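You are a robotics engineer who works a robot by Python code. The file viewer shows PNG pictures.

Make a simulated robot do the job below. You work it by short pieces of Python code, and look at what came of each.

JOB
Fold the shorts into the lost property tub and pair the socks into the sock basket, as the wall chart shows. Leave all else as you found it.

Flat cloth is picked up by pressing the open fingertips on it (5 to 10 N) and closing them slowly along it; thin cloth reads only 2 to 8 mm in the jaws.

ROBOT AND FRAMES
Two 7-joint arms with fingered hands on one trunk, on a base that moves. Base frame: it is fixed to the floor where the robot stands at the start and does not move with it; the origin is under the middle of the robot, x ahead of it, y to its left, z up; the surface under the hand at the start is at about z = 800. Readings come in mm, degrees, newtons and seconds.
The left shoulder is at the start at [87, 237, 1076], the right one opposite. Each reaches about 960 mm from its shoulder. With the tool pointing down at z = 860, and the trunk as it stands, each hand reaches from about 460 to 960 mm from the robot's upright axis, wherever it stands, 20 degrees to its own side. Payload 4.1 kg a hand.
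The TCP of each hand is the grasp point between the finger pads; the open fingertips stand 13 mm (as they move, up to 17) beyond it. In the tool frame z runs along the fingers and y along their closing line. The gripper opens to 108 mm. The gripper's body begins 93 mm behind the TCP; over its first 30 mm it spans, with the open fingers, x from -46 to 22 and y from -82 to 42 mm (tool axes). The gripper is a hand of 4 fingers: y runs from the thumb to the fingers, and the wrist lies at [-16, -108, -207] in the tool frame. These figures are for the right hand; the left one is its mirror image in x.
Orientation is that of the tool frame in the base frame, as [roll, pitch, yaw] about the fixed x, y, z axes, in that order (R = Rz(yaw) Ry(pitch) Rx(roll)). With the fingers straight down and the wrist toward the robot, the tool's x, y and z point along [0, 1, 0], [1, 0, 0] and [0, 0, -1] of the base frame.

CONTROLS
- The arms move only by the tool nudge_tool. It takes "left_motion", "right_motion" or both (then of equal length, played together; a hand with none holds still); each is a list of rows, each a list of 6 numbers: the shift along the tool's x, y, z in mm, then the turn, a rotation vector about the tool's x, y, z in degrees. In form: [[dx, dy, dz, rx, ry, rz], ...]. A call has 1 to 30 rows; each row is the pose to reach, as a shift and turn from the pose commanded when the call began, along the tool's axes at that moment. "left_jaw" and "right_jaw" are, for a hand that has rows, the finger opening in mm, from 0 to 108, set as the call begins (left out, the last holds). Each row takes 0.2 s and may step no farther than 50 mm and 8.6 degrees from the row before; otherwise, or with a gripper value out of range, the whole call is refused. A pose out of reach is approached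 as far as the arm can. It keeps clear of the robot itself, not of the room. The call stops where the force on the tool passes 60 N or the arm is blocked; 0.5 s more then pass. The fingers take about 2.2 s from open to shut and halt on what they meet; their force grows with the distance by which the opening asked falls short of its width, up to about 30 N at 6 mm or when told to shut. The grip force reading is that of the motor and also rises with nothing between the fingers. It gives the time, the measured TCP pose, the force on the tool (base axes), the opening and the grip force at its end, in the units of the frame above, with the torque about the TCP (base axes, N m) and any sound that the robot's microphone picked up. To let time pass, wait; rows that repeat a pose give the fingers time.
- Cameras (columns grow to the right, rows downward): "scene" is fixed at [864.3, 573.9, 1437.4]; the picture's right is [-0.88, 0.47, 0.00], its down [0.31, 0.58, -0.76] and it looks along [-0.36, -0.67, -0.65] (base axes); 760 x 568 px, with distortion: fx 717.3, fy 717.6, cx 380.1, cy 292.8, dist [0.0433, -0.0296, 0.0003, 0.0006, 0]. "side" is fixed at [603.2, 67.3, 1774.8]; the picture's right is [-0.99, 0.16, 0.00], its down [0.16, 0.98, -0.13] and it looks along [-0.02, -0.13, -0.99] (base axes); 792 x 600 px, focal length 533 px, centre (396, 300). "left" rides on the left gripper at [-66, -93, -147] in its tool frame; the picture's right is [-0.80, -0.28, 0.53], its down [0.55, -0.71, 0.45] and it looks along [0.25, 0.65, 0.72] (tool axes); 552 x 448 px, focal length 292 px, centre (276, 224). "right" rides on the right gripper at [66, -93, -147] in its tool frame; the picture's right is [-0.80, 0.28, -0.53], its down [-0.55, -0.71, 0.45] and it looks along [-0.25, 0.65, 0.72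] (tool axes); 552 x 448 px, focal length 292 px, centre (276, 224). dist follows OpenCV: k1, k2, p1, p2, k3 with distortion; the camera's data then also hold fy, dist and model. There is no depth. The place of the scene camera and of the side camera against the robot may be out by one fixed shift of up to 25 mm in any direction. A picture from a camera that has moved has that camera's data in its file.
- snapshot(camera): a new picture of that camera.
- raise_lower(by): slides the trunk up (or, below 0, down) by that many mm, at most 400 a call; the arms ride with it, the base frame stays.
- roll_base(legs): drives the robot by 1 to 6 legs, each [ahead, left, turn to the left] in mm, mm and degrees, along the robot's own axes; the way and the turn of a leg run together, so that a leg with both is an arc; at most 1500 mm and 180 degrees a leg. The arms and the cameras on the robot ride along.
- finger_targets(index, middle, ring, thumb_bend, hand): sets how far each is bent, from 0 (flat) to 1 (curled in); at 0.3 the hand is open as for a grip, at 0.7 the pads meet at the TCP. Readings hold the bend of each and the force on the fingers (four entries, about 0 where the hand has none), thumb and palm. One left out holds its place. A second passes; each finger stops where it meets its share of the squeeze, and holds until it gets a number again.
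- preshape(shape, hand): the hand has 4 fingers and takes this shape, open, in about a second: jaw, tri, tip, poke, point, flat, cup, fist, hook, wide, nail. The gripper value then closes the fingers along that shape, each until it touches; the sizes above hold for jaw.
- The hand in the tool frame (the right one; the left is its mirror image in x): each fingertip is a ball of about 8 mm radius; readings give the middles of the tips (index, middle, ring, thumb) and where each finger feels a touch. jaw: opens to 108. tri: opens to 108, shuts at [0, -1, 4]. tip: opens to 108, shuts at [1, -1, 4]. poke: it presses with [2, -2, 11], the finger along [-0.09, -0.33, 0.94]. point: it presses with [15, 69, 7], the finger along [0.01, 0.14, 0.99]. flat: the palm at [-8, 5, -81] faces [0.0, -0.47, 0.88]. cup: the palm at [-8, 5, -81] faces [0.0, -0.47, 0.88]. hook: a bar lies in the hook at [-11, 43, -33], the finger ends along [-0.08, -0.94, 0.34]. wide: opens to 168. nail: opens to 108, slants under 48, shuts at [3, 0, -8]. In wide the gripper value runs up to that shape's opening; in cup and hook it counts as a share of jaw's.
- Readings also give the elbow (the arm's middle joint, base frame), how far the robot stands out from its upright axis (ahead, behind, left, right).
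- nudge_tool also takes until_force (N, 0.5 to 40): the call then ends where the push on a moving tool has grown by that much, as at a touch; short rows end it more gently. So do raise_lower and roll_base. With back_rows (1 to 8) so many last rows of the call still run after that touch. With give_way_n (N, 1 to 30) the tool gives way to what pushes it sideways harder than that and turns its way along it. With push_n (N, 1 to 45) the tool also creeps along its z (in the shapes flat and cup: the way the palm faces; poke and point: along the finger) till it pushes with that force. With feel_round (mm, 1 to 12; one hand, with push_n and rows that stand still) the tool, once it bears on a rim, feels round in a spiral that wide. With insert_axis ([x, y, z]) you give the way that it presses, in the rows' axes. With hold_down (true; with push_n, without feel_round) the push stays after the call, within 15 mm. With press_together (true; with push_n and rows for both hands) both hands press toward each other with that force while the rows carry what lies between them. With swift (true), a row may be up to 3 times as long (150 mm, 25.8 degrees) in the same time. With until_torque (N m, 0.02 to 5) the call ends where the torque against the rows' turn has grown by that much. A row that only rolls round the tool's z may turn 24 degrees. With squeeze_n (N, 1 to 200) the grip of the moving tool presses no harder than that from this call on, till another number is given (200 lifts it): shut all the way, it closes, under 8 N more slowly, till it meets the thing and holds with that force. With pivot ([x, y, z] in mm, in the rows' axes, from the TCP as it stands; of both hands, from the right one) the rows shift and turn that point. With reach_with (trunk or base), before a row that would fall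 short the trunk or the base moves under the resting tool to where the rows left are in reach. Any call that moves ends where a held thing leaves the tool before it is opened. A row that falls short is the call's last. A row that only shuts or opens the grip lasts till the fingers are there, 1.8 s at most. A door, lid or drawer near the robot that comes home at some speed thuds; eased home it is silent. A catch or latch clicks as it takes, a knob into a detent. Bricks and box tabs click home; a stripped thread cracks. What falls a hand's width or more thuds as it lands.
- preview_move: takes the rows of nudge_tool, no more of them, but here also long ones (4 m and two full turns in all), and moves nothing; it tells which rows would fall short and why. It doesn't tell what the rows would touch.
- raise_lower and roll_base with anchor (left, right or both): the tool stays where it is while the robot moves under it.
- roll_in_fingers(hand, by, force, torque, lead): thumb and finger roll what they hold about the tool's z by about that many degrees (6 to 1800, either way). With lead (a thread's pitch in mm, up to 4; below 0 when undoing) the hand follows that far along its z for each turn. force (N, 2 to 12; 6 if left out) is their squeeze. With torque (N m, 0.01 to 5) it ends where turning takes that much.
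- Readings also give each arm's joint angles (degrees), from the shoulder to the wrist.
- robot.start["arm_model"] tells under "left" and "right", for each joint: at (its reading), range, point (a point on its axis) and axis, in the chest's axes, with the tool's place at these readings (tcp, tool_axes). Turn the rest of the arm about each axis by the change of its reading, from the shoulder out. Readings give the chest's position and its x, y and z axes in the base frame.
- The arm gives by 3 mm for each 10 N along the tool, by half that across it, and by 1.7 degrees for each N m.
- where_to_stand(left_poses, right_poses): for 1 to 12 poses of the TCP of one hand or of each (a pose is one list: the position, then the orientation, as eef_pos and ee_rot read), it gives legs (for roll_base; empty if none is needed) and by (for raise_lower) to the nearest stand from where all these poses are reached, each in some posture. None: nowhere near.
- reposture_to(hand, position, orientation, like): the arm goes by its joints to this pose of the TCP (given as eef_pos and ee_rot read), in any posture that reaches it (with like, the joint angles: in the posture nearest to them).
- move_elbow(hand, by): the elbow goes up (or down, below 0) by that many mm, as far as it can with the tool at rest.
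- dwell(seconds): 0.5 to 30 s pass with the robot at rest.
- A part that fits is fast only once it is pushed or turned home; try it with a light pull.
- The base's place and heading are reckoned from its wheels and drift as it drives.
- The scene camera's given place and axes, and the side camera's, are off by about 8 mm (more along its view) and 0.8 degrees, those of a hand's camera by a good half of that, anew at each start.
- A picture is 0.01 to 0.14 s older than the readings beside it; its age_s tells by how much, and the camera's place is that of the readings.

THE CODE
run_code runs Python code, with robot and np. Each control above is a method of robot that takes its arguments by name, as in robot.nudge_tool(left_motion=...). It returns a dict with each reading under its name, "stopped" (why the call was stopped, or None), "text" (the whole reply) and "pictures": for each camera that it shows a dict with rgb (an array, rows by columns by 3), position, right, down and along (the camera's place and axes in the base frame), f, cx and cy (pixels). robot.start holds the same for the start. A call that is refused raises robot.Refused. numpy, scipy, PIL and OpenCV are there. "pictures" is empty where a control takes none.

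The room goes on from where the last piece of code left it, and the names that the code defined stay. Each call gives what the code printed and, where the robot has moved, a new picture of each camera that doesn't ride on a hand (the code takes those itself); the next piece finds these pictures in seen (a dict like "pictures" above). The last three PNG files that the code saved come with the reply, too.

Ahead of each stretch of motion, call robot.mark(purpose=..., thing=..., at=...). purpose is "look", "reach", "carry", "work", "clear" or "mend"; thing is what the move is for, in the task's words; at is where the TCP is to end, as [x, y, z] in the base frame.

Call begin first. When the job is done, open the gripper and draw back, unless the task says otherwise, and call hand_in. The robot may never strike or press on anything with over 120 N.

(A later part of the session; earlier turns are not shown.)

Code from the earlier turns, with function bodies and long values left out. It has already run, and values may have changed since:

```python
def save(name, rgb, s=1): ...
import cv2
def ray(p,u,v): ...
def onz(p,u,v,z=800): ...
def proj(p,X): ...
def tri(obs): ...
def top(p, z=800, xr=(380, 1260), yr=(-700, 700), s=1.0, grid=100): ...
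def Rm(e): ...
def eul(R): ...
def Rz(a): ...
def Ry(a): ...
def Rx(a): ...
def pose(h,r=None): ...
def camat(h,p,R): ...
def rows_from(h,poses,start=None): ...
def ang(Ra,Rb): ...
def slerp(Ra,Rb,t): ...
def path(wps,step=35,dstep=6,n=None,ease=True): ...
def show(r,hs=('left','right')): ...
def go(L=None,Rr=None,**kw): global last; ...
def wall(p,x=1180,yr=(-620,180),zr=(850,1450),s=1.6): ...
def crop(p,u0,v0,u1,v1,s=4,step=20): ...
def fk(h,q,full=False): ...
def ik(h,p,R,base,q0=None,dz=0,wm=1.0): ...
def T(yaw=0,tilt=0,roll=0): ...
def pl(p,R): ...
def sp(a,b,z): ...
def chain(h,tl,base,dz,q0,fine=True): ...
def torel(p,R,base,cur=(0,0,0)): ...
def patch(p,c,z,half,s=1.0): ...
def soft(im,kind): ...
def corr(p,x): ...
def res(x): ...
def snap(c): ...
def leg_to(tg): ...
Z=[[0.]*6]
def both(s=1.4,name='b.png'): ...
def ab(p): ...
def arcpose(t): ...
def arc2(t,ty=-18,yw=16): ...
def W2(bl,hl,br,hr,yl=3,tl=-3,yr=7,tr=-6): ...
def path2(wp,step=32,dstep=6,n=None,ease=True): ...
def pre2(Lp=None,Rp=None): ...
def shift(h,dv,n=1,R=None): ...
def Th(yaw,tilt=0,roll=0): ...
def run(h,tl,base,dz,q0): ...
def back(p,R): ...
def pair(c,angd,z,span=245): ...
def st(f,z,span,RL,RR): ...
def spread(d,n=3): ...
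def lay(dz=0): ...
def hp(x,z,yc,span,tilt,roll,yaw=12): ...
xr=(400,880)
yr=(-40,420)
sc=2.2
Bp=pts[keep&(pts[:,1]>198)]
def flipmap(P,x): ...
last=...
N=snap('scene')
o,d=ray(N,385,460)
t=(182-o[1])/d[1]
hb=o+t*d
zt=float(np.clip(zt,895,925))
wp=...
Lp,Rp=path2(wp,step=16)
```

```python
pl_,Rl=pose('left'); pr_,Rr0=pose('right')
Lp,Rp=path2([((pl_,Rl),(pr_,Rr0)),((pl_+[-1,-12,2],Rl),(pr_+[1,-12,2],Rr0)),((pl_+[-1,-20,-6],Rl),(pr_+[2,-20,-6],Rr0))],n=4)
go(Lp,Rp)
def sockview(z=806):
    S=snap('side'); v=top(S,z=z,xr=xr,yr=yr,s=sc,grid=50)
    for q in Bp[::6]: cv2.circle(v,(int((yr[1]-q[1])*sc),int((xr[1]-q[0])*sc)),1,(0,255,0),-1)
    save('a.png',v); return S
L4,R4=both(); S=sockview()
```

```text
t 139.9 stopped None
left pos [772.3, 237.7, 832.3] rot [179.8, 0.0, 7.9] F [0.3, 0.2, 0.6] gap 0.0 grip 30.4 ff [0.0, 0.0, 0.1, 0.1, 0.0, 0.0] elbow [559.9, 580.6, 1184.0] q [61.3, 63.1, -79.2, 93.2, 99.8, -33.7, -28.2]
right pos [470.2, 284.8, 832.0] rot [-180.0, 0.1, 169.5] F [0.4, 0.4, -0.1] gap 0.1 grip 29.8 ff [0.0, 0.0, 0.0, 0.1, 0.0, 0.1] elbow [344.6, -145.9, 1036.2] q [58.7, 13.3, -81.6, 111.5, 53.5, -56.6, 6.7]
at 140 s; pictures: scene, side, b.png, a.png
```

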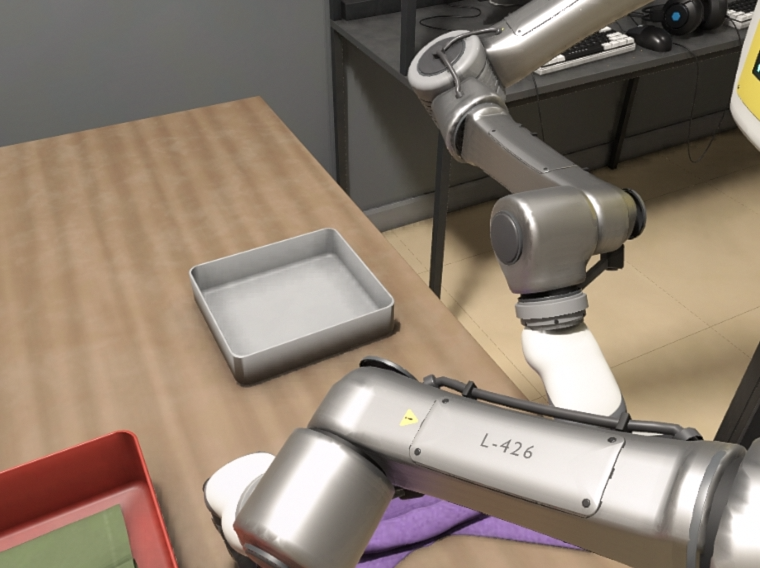

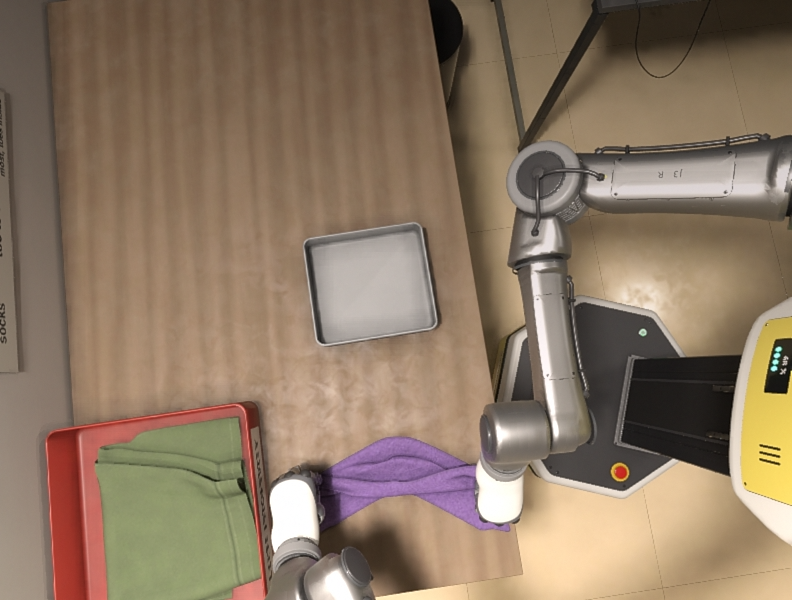

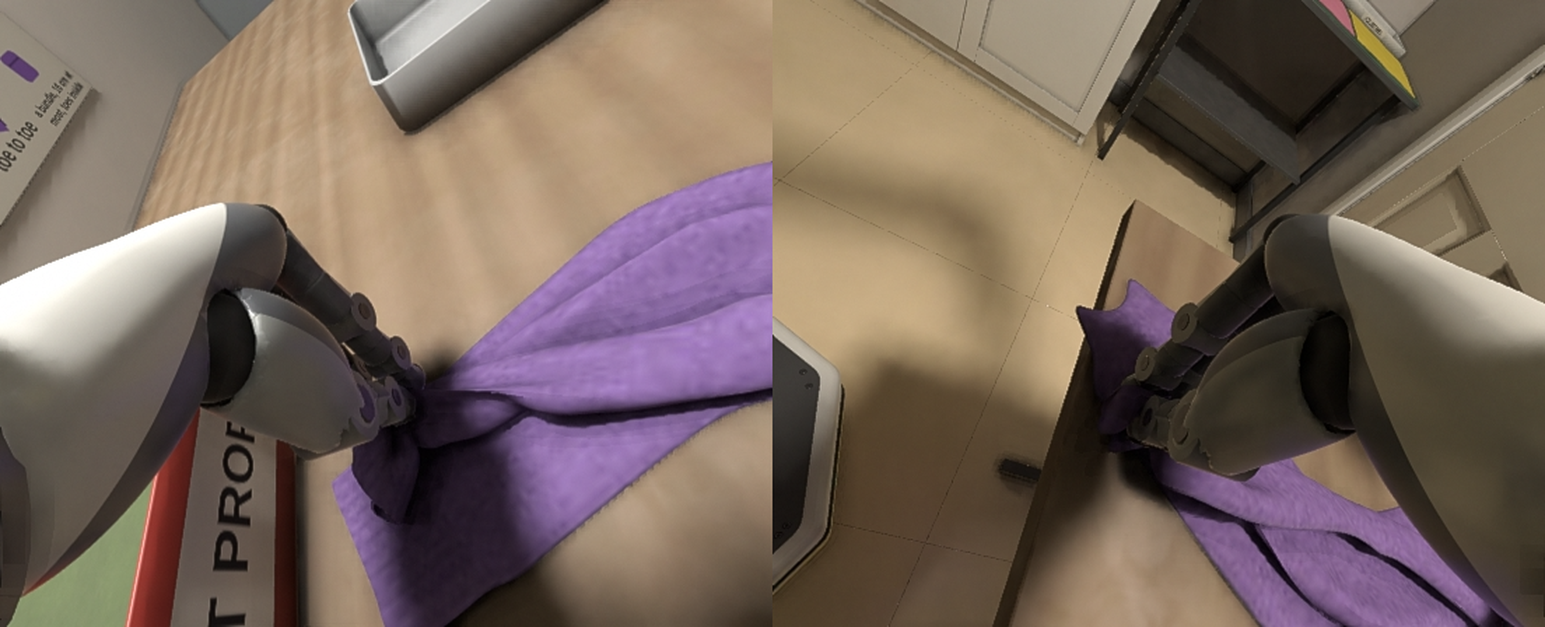

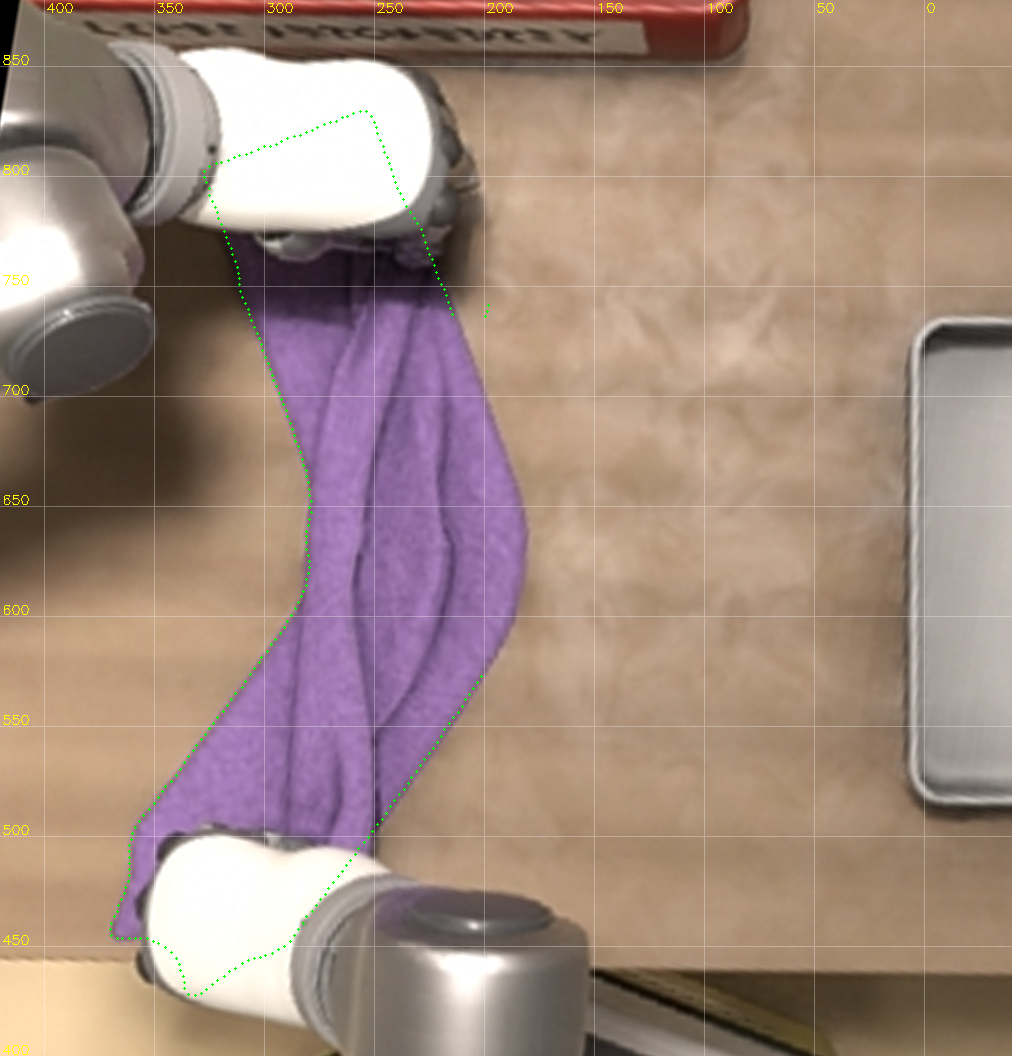

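```python
robot.mark(purpose='mend',thing='socks',at=[469,304,834])
wp=[(pose('left'),pose('right')),((np.array([769,205,905.]),T(-84)),(np.array([467,250,905.]),T(81))),
    ((np.array([765,160,935.]),T(-85)),(np.array([464,203,935.]),T(82))),
    ((np.array([761,124,922.]),T(-85)),(np.array([460,166,922.]),T(82)))]
Lp,Rp=path2(wp,step=22)
go(Lp,Rp)
N=snap('scene'); S=snap('side')
save('a.png',np.concatenate([crop(N,280,330,520,490,4),crop(S,280,370,520,530,4)],0))
```

```text
t 142.2 stopped None
left pos [763.0, 123.3, 922.6] rot [179.8, -0.4, 5.1] F [-0.1, -0.7, -0.3] gap 0.0 grip 30.1 ff [0.1, 0.0, 0.1, 0.0, 0.0, 0.1] elbow [589.5, 514.0, 1226.3] q [74.0, 56.6, -80.9, 95.0, 96.2, -39.4, -14.6]
right pos [460.4, 163.2, 922.2] rot [179.9, -0.1, 172.4] F [0.3, 0.9, 0.3] gap 0.1 grip 30.4 ff [0.0, 0.0, 0.0, 0.0, 0.0, 0.1] elbow [316.0, -257.2, 1106.0] q [64.0, 32.7, -71.9, 127.4, 71.1, -59.3, -0.6]
at 143 s; pictures: scene, side, a.png
```

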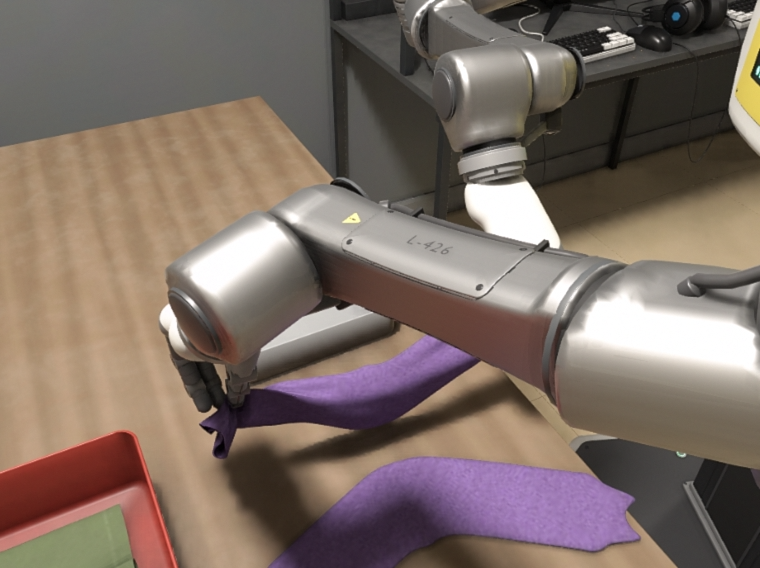

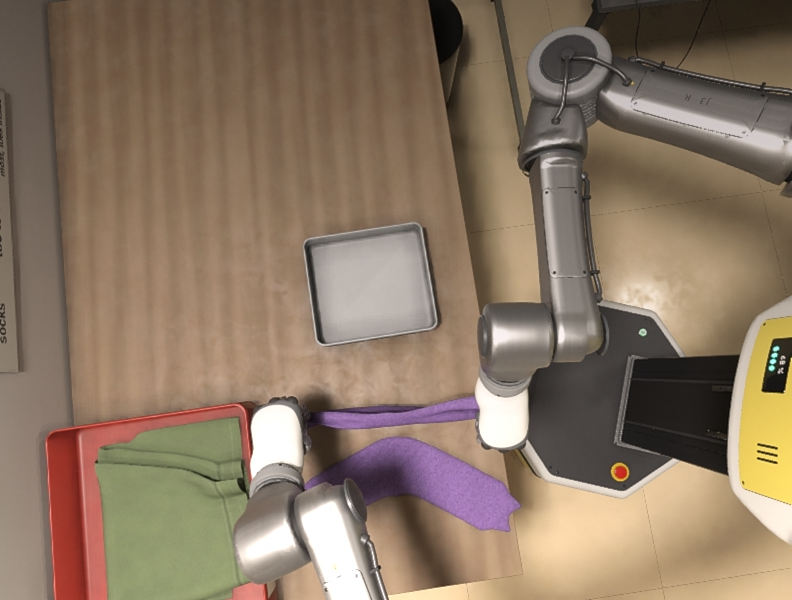

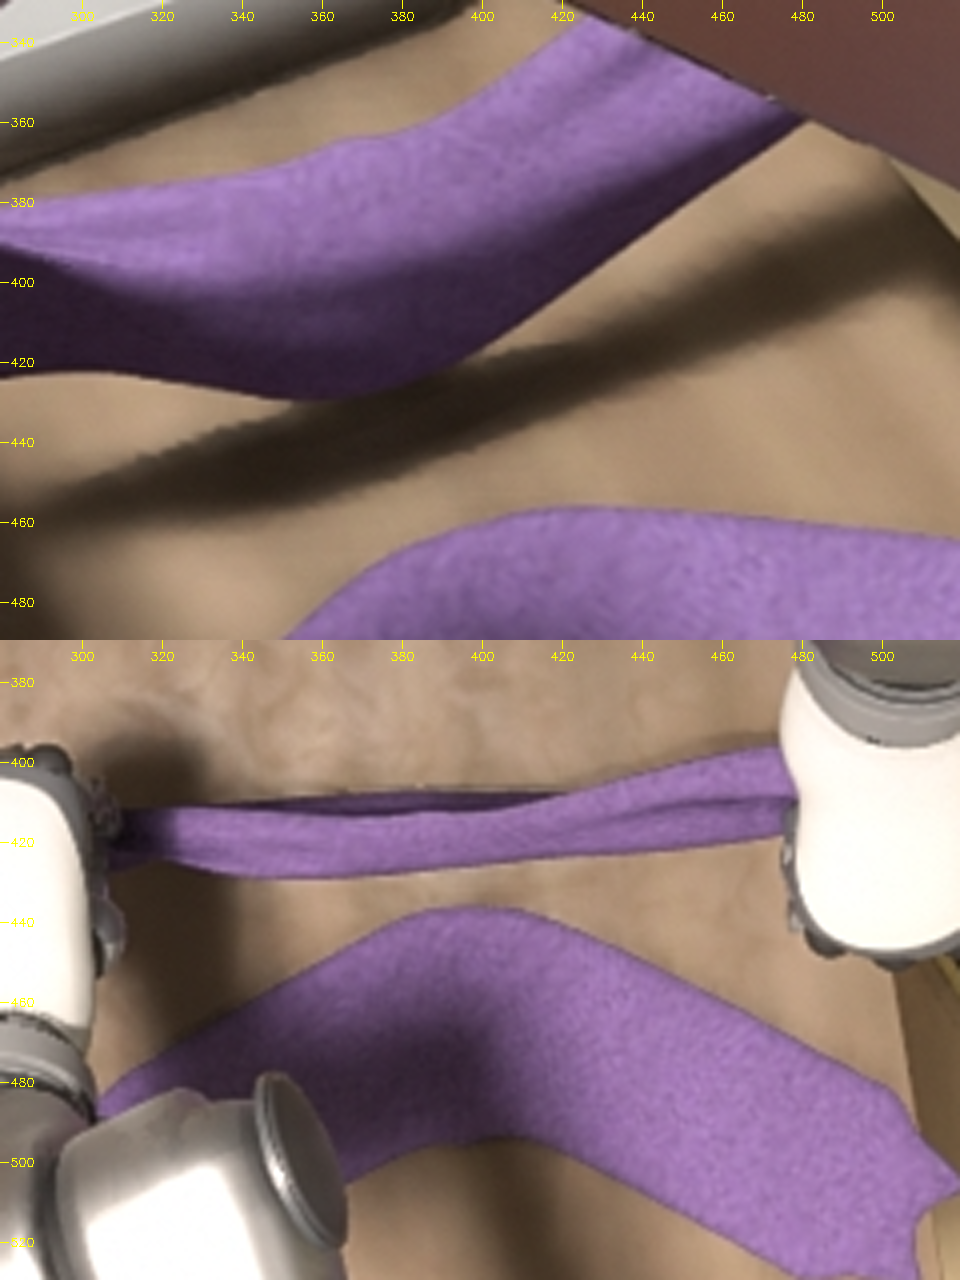

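```python
hb,e=tri([(N,372,428),(S,390,407)]); print(hb,e)
zt=float(np.clip(922-(hb[2]-802),880,920)); print(zt)
wp=[(pose('left'),pose('right')),((np.array([763,135,zt]),T(-85)),(np.array([461,177,zt]),T(82))),
    ((np.array([768,185,zt-25]),T(-84)),(np.array([465,228,zt-25]),T(81))),
    ((np.array([772,248,838.]),T(-82)),(np.array([469,294,838.]),T(80)))]
Lp,Rp=path2(wp,step=16)
go(Lp,Rp)
L4,R4=both(); S=sockview()
```

```text
[621.58211867 131.67102181 801.37437084] [1.4, 1.4]
920.0
t 145.5 stopped None
left pos [770.5, 249.1, 838.4] rot [-179.7, 0.3, 7.9] F [-0.4, -0.1, 0.1] gap 0.0 grip 30.5 ff [0.0, 0.0, 0.0, 0.1, 0.0, 0.1] elbow [558.6, 590.4, 1188.3] q [61.6, 65.1, -79.1, 94.6, 100.8, -34.6, -28.6]
right pos [471.3, 296.0, 838.1] rot [-179.8, 0.2, 169.9] F [0.1, 0.6, -0.6] gap 0.1 grip 29.6 ff [0.0, 0.0, 0.0, 0.0, 0.1, 0.0] elbow [347.9, -133.7, 1032.9] q [59.3, 11.7, -81.2, 111.0, 53.6, -57.5, 7.2]
at 145 s; pictures: scene, side, b.png, a.png
```

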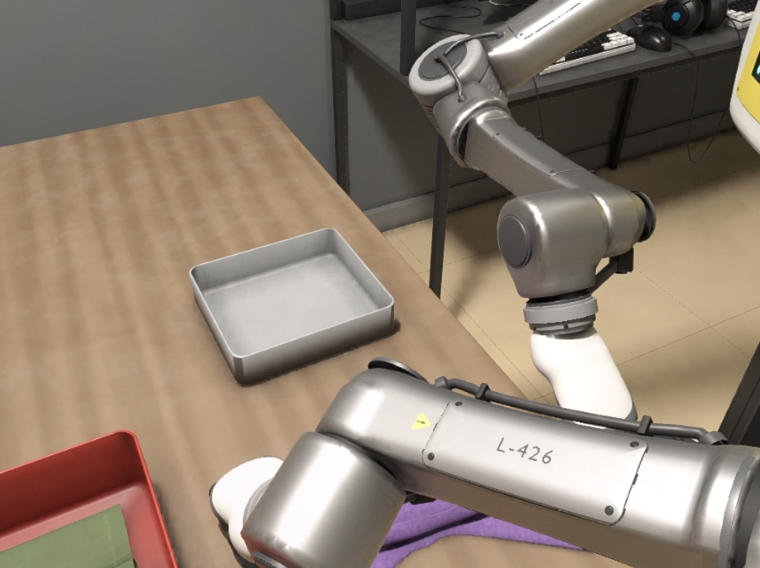

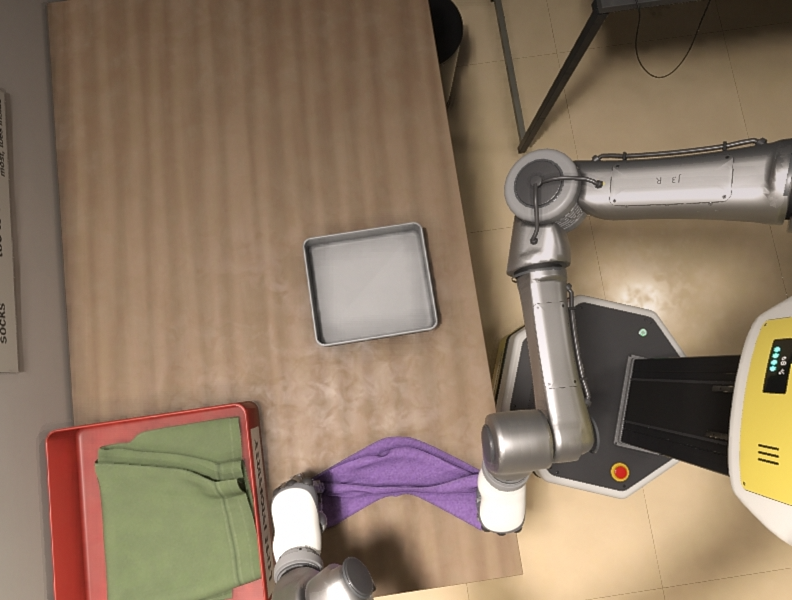

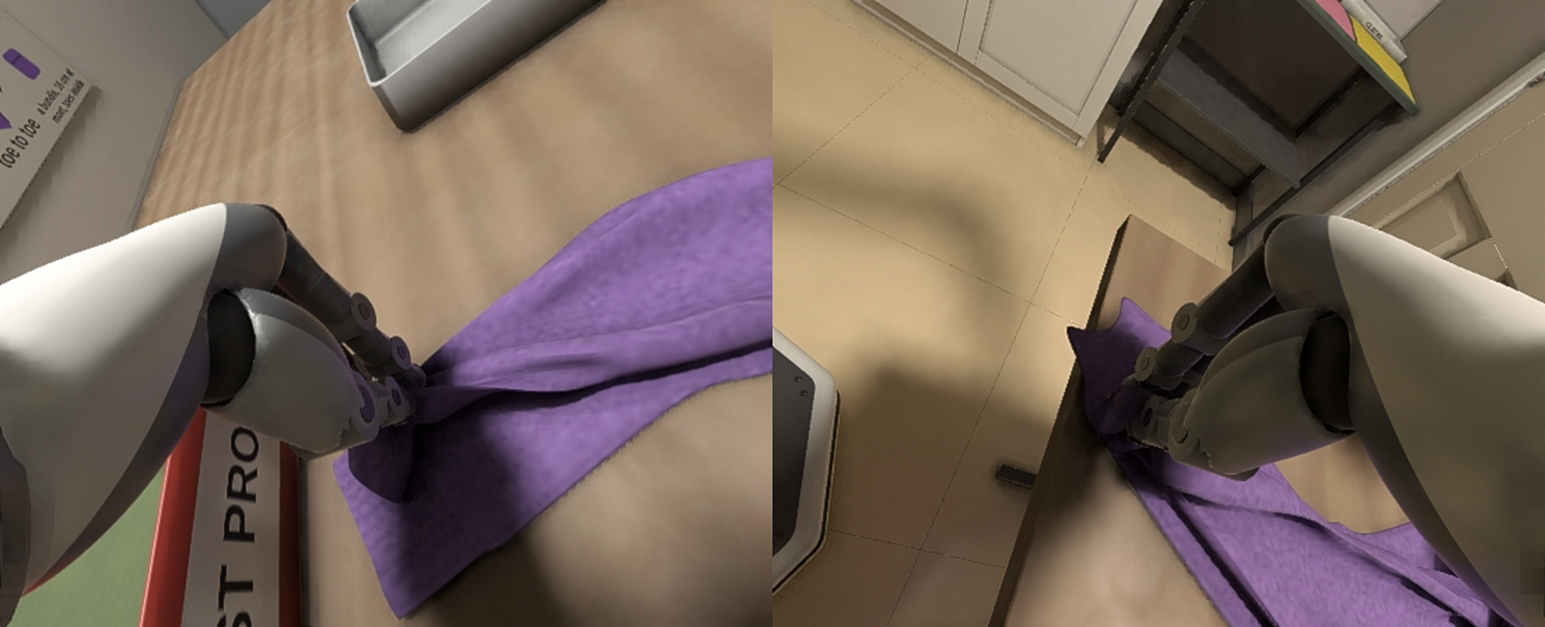

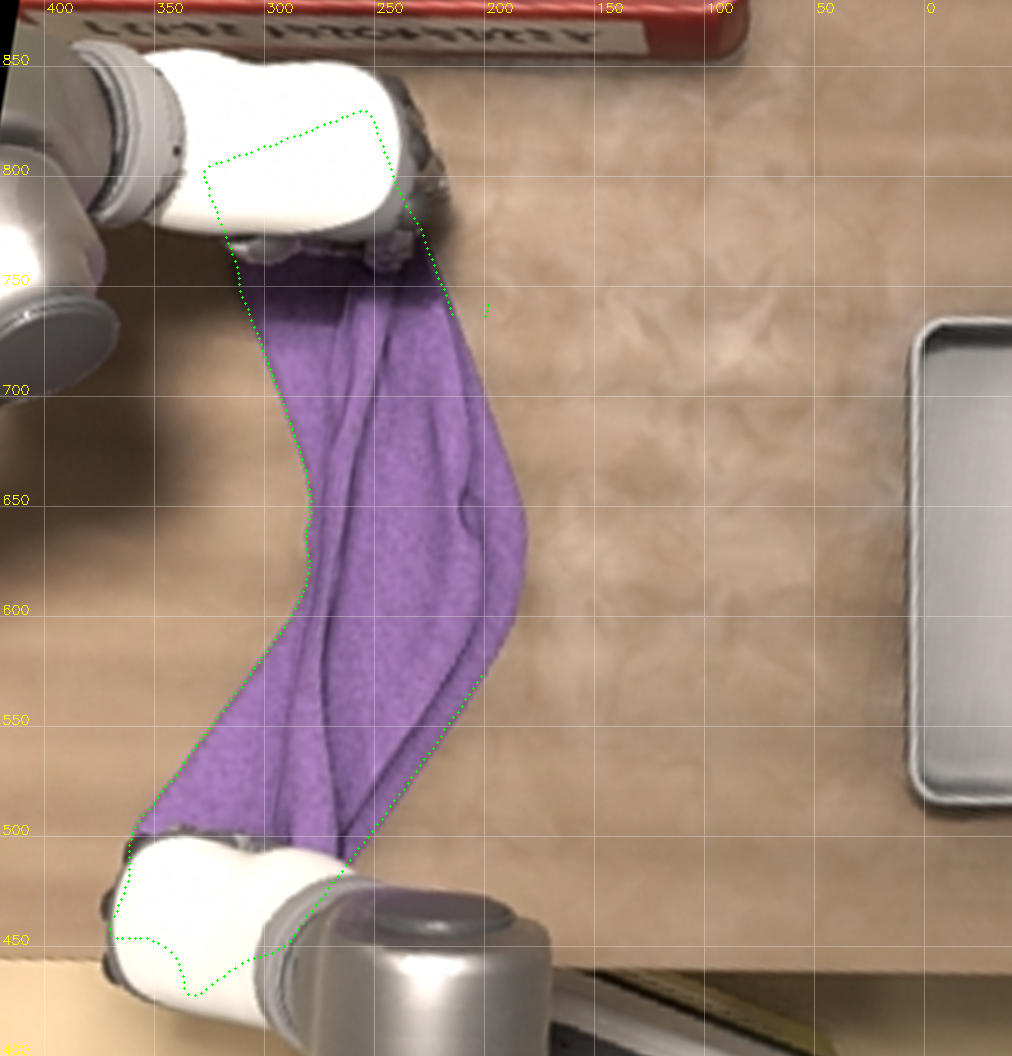

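```python
robot.mark(purpose='carry',thing='socks',at=[469,306,827])
Lp,Rp=path2([(pose('left'),pose('right')),((np.array([772,256,827.]),T(-80)),(np.array([469,306,827.]),T(78)))],n=2)
go(Lp,Rp)
robot.mark(purpose='clear',thing='socks',at=[469,340,850])
last=robot.nudge_tool(left_motion=Z*3,right_motion=Z*3,left_jaw=44,right_jaw=44); show(last)
L4,R4=both(); S=sockview()
```

```text
t 146.4 stopped None
left pos [771.5, 255.4, 825.5] rot [179.8, 0.2, 10.1] F [0.1, 0.4, 1.4] gap 0.0 grip 30.3 ff [0.0, 0.0, 0.1, 0.0, 0.0, 0.0] elbow [558.8, 594.3, 1188.1] q [61.1, 65.1, -81.2, 94.2, 99.7, -31.4, -26.8]
right pos [468.2, 307.2, 826.2] rot [179.9, 0.1, 167.8] F [0.4, -1.4, -0.2] gap 0.1 grip 29.5 ff [0.0, 0.1, 0.0, 0.0, 0.0, 0.0] elbow [340.2, -127.0, 1019.7] q [57.4, 10.2, -82.1, 109.7, 50.1, -57.5, 9.6]
t 148.1 stopped None
left pos [771.4, 255.4, 825.7] rot [179.8, 0.1, 10.1] F [0.0, -0.1, -0.4] gap 43.5 grip 0.0 ff [0.0, 0.0, 0.0, 0.1, 0.0, 0.1] elbow [558.8, 594.3, 1188.1] q [61.1, 65.1, -81.2, 94.2, 99.6, -31.4, -26.7]
right pos [468.6, 308.0, 827.0] rot [179.8, 0.1, 167.8] F [-0.2, -0.3, -0.2] gap 44.1 grip 0.0 ff [0.0, 0.0, 0.0, 0.0, 0.0, 0.0] elbow [342.4, -128.6, 1019.6] q [57.4, 10.1, -82.0, 109.6, 50.1, -57.5, 9.7]
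at 148 s; pictures: scene, side, b.png, a.png
```

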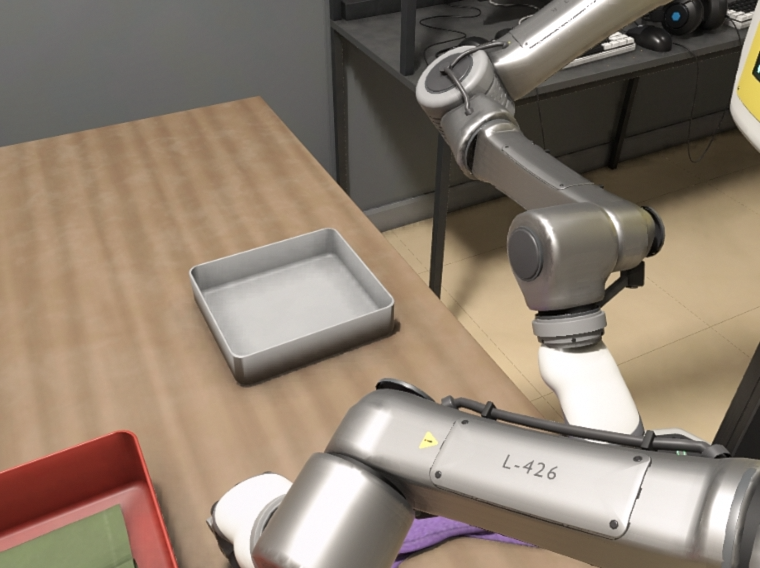

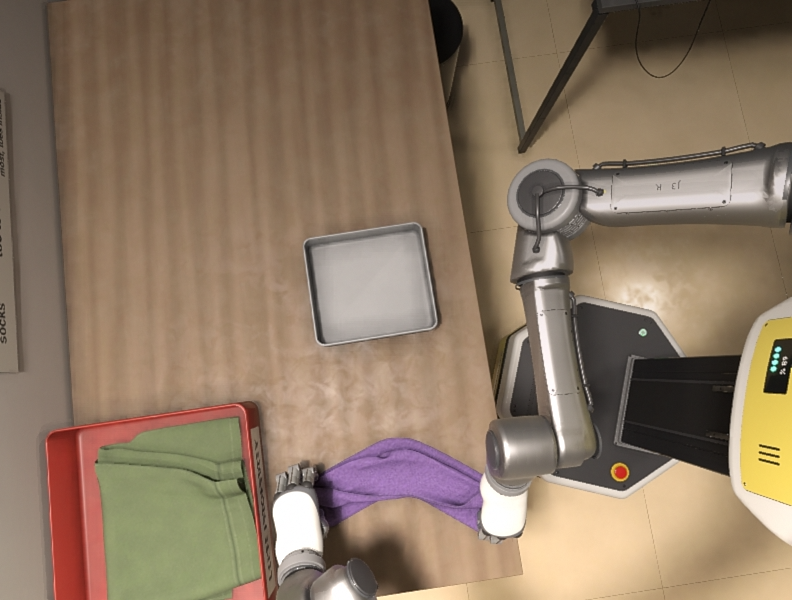

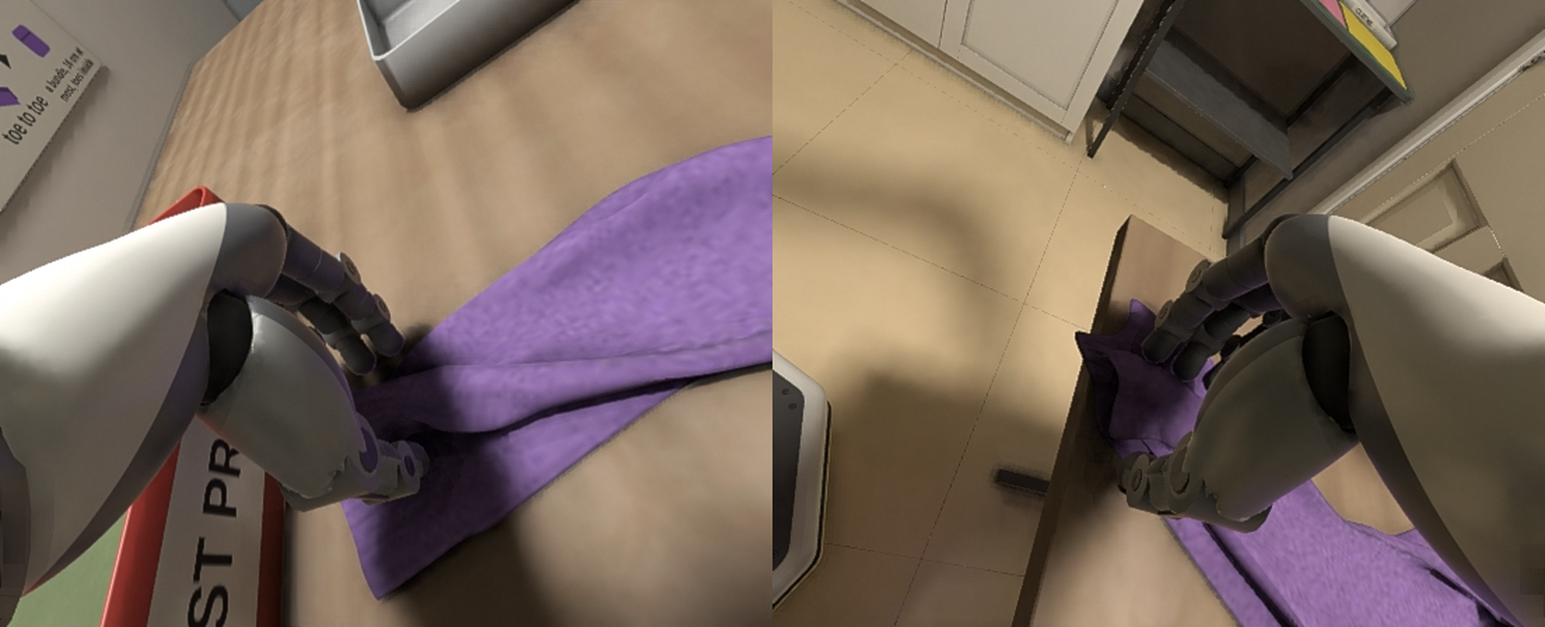

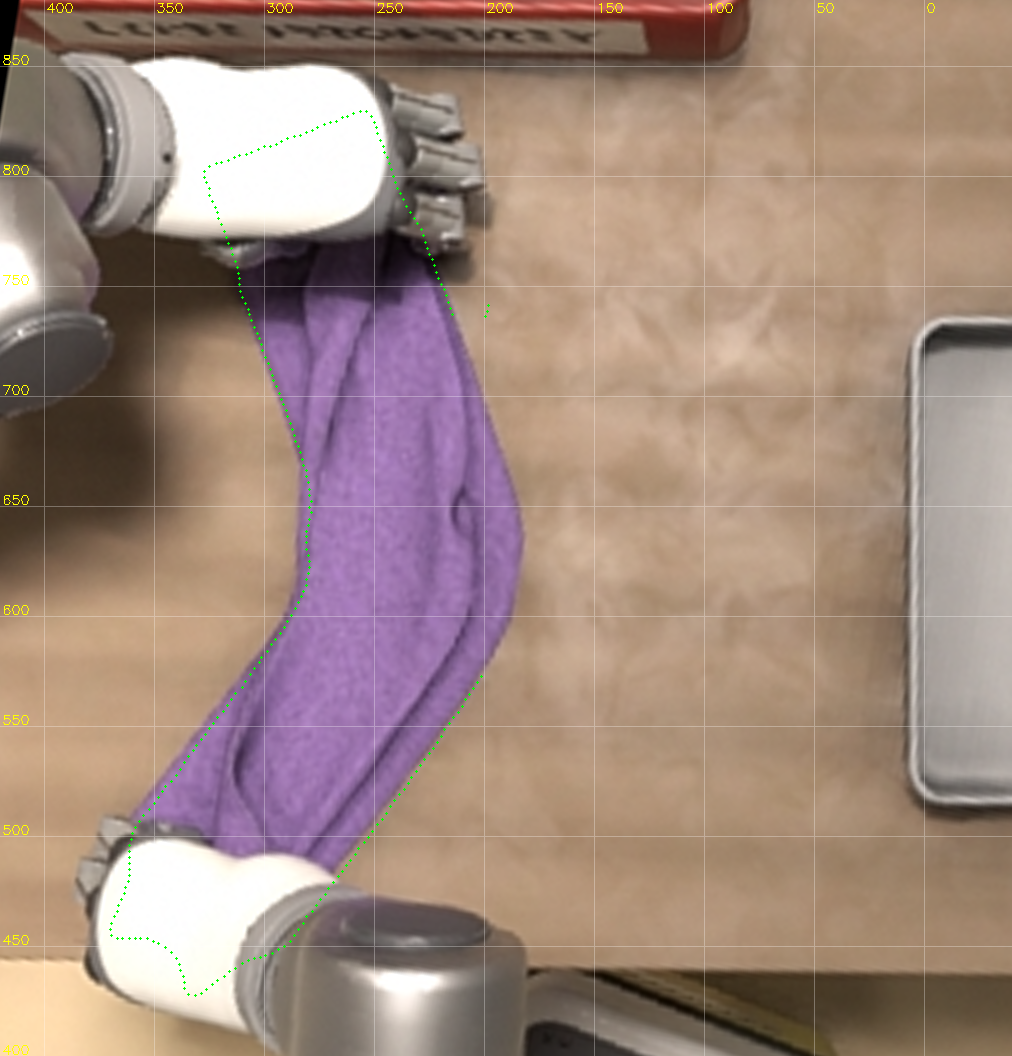

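```python
robot.mark(purpose='work',thing='socks',at=[462,385,835])
pl_,Rl=pose('left'); pr_,Rr0=pose('right')
RL=T(-78,-9); RR=T(74,9)
wp=[((pl_,Rl),(pr_,Rr0)),((np.array([770,268,826.]),RL),(np.array([471,318,826.]),RR)),((np.array([758,325,827.]),RL),(np.array([480,372,827.]),RR)),((np.array([752,352,850.]),RL),(np.array([483,395,850.]),RR)),((np.array([750,365,905.]),RL),(np.array([485,385,905.]),RR))]
Lp,Rp=path2(wp,step=14,dstep=5); print(len(Lp))
if pre2(Lp,Rp):
    go(Lp,Rp)
    L4,R4=both(); S=sockview()
```

```text
14
every row is in reach
t 151.4 stopped None
left pos [749.8, 364.6, 904.7] rot [-171.1, -0.5, 12.2] F [0.2, -0.5, 0.1] gap 43.6 grip 0.0 ff [0.0, 0.1, 0.1, 0.0, 0.0, 0.0] elbow [513.8, 656.8, 1260.1] q [66.4, 80.9, -82.4, 106.1, 100.3, -41.8, -23.1]
right pos [483.7, 382.6, 905.6] rot [171.2, -0.2, 164.3] F [1.4, 0.3, -0.2] gap 44.1 grip 0.0 ff [0.0, 0.0, 0.1, 0.0, 0.0, 0.0] elbow [358.7, -76.4, 1025.7] q [58.6, 2.4, -75.3, 108.5, 46.6, -58.6, 16.0]
at 151 s; pictures: scene, side, b.png, a.png
```

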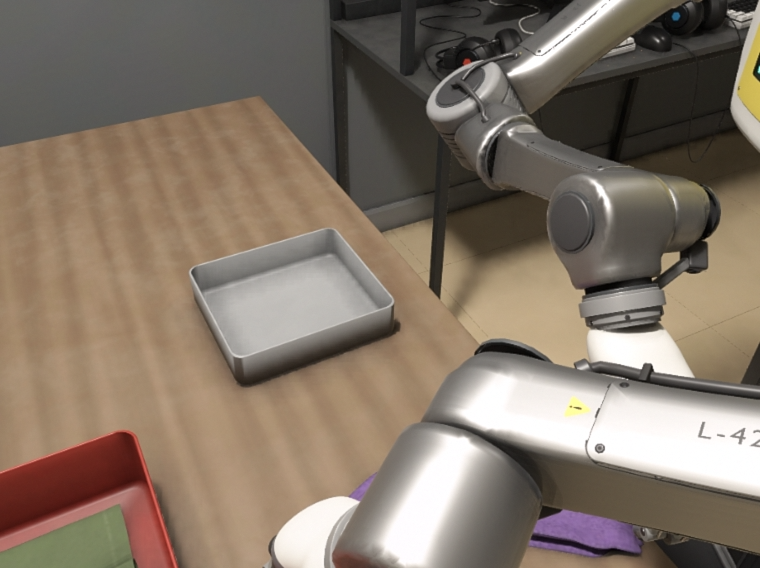

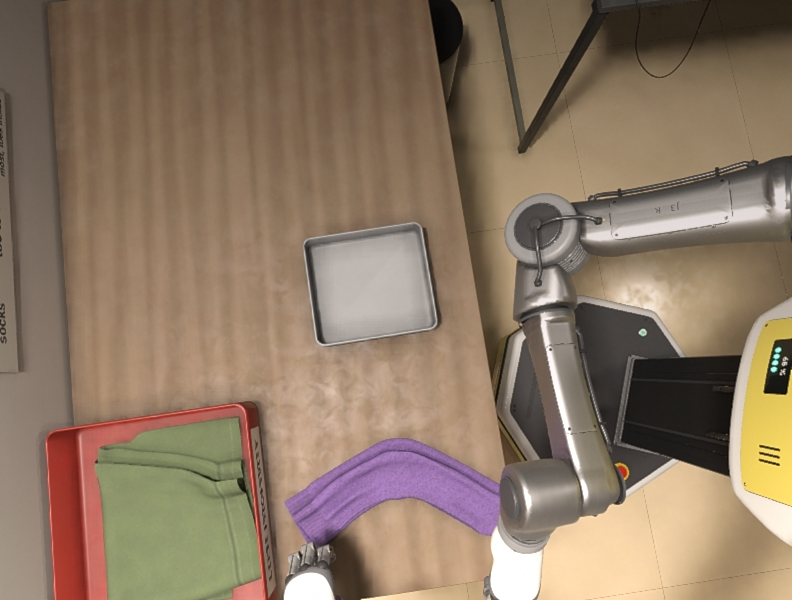

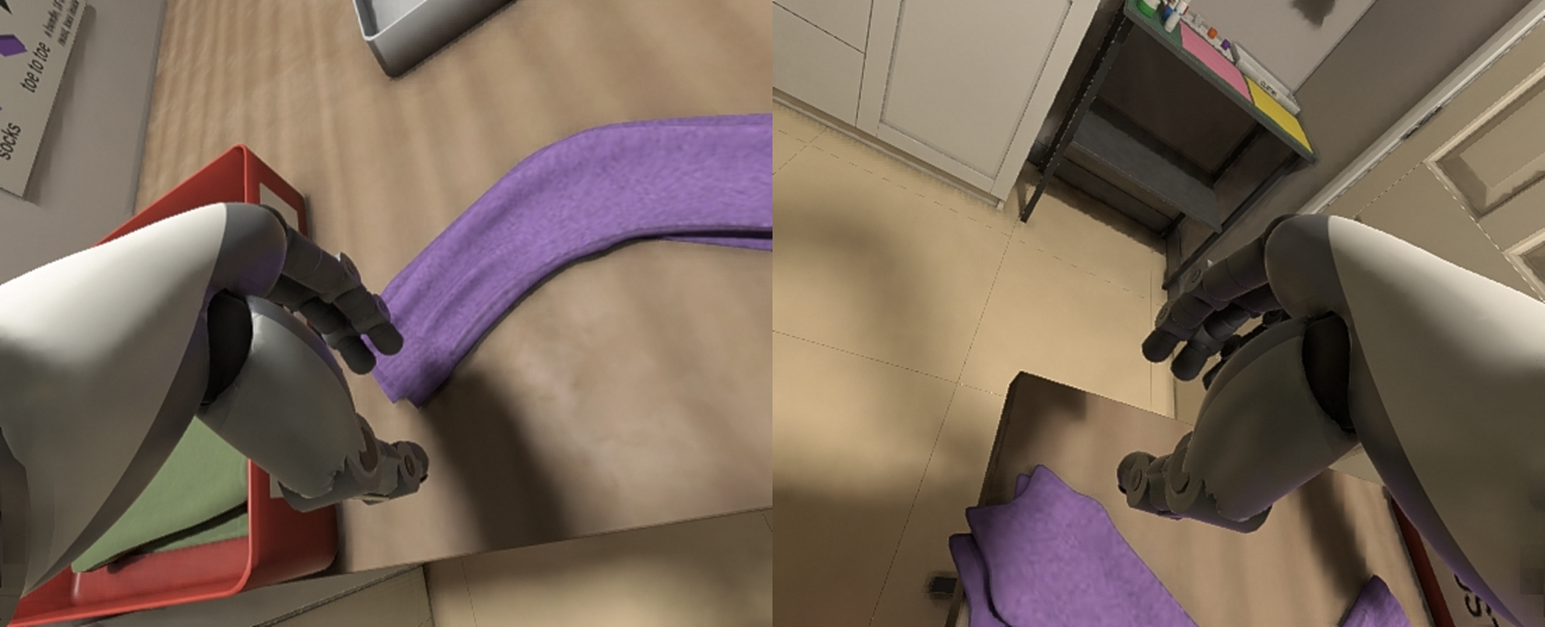

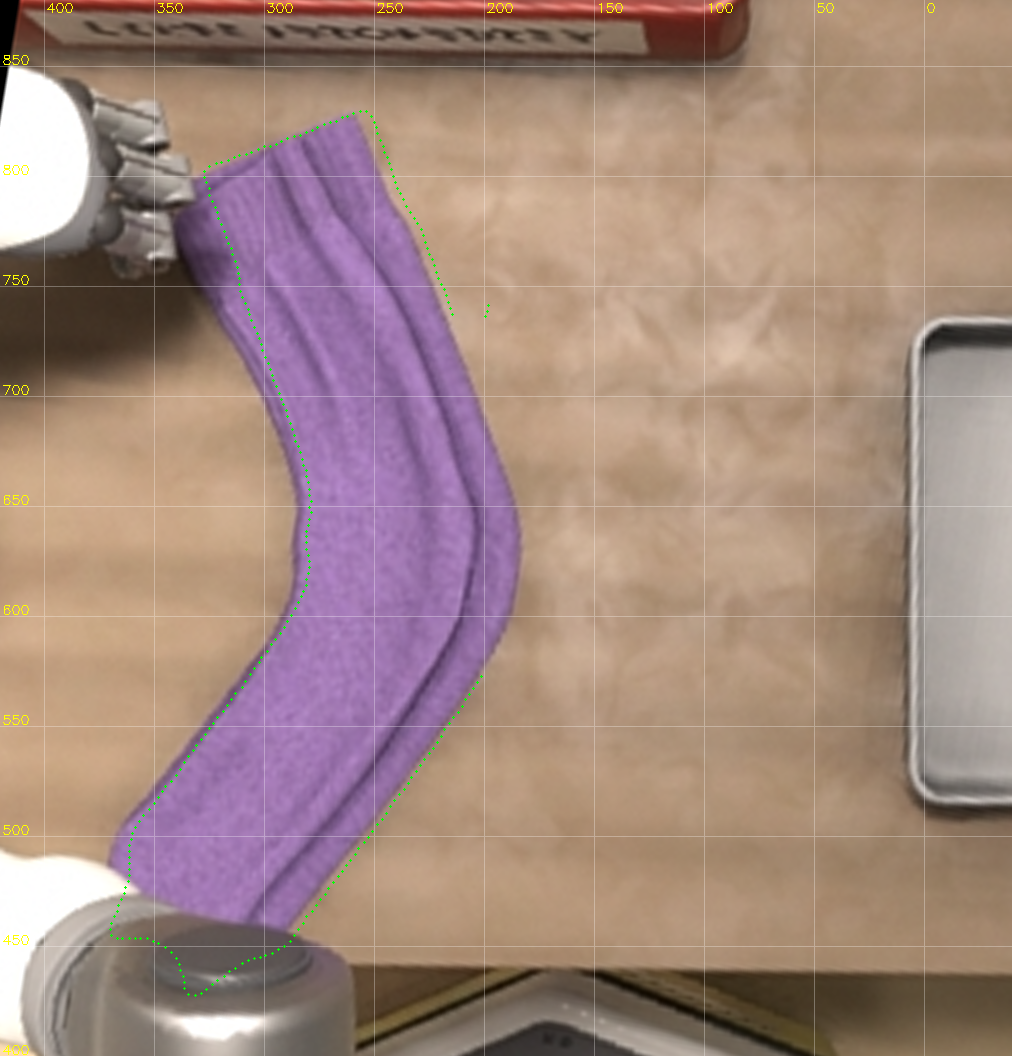

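```python
Rend=[(np.array([489,326,822.]),T(-22)),(np.array([560,310,900.]),T(-10)),(np.array([625,305,925.]),T(0)),(np.array([725,298,838.]),T(22))]
wp=[(pose('left'),pose('right')),((np.array([755,440,950.]),T(-50,0)),(np.array([490,350,905.]),T(30,3))),((np.array([760,520,980.]),T(-20,0)),(np.array([487,324,875.]),T(-22,0)))]
Lp,Rp=path2(wp,step=30,dstep=7.5); print(len(Lp))
R2=path([Rp[-1]]+Rend,step=40)
pre2(Lp+[Lp[-1]]*len(R2),Rp+R2)
run('right',[pose('right')]+[Rp[-1]]+Rend,last['robot x, y, heading'],148,last['right_joint angles'])
```

```text
15
every row is in reach
   right err 0.0 mg [25, 25, 25, 24, 23, 22, 20, 17, 16, 18, 15, 13, 19, 24, 25, 24, 19] q0 [ 60.   2. -74. 109.  48. -59.  16.] qe [  89.   -4. -103.   66.   55.  -39.   70.] elb [ 363.  -74. 1018.] [ 424.   -2. 1168.]
at 151 s; pictures: scene, side
```

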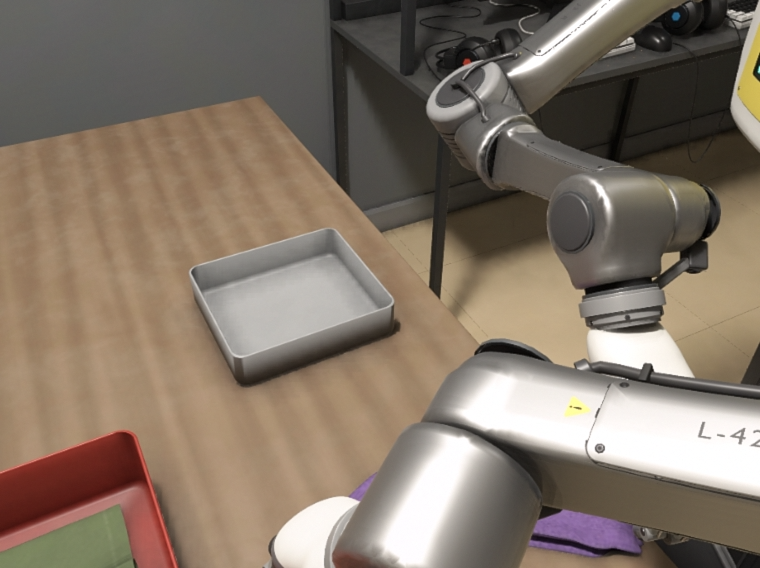

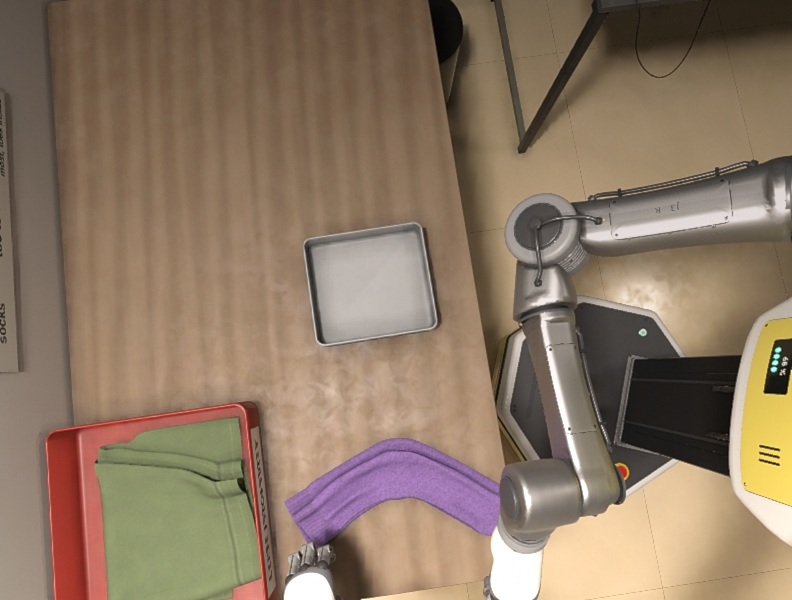

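```python
wp=[(pose('left'),pose('right')),((np.array([755,440,935.]),T(-70,-4)),(np.array([488,352,900.]),T(25,3))),((np.array([760,500,945.]),T(-65,0)),(np.array([486,328,868.]),T(-25,0.3)))]
Lp,Rp=path2(wp,step=30,dstep=7.5)
robot.mark(purpose='reach',thing='socks',at=[489,326,816])
if pre2(Lp,Rp):
    go(Lp,Rp,right_jaw=52)
    L4,R4=both()
    save('a.png',np.concatenate([top(c,z=808,xr=(420,860),yr=(160,420),s=2.2,grid=50) for c in (L4,R4,snap('side'))],1))
```

```text
every row is in reach
t 155.0 stopped None
left pos [759.8, 500.5, 945.9] rot [-179.7, 0.1, 25.3] F [-0.1, 0.0, -0.1] gap 43.6 grip 0.0 ff [0.0, 0.0, 0.1, 0.0, 0.0, 0.0] elbow [439.3, 725.3, 1301.6] q [58.1, 96.6, -75.9, 102.1, 122.5, -36.8, -41.0]
right pos [486.9, 327.9, 866.1] rot [179.5, -0.3, 64.9] F [0.3, 0.2, 0.6] gap 51.2 grip 0.1 ff [0.0, 0.0, 0.0, 0.0, 0.0, 0.0] elbow [387.1, 17.5, 1068.7] q [69.7, -10.4, -91.9, 102.6, 33.4, -111.4, 126.1]
at 155 s; pictures: scene, side, b.png, a.png
```

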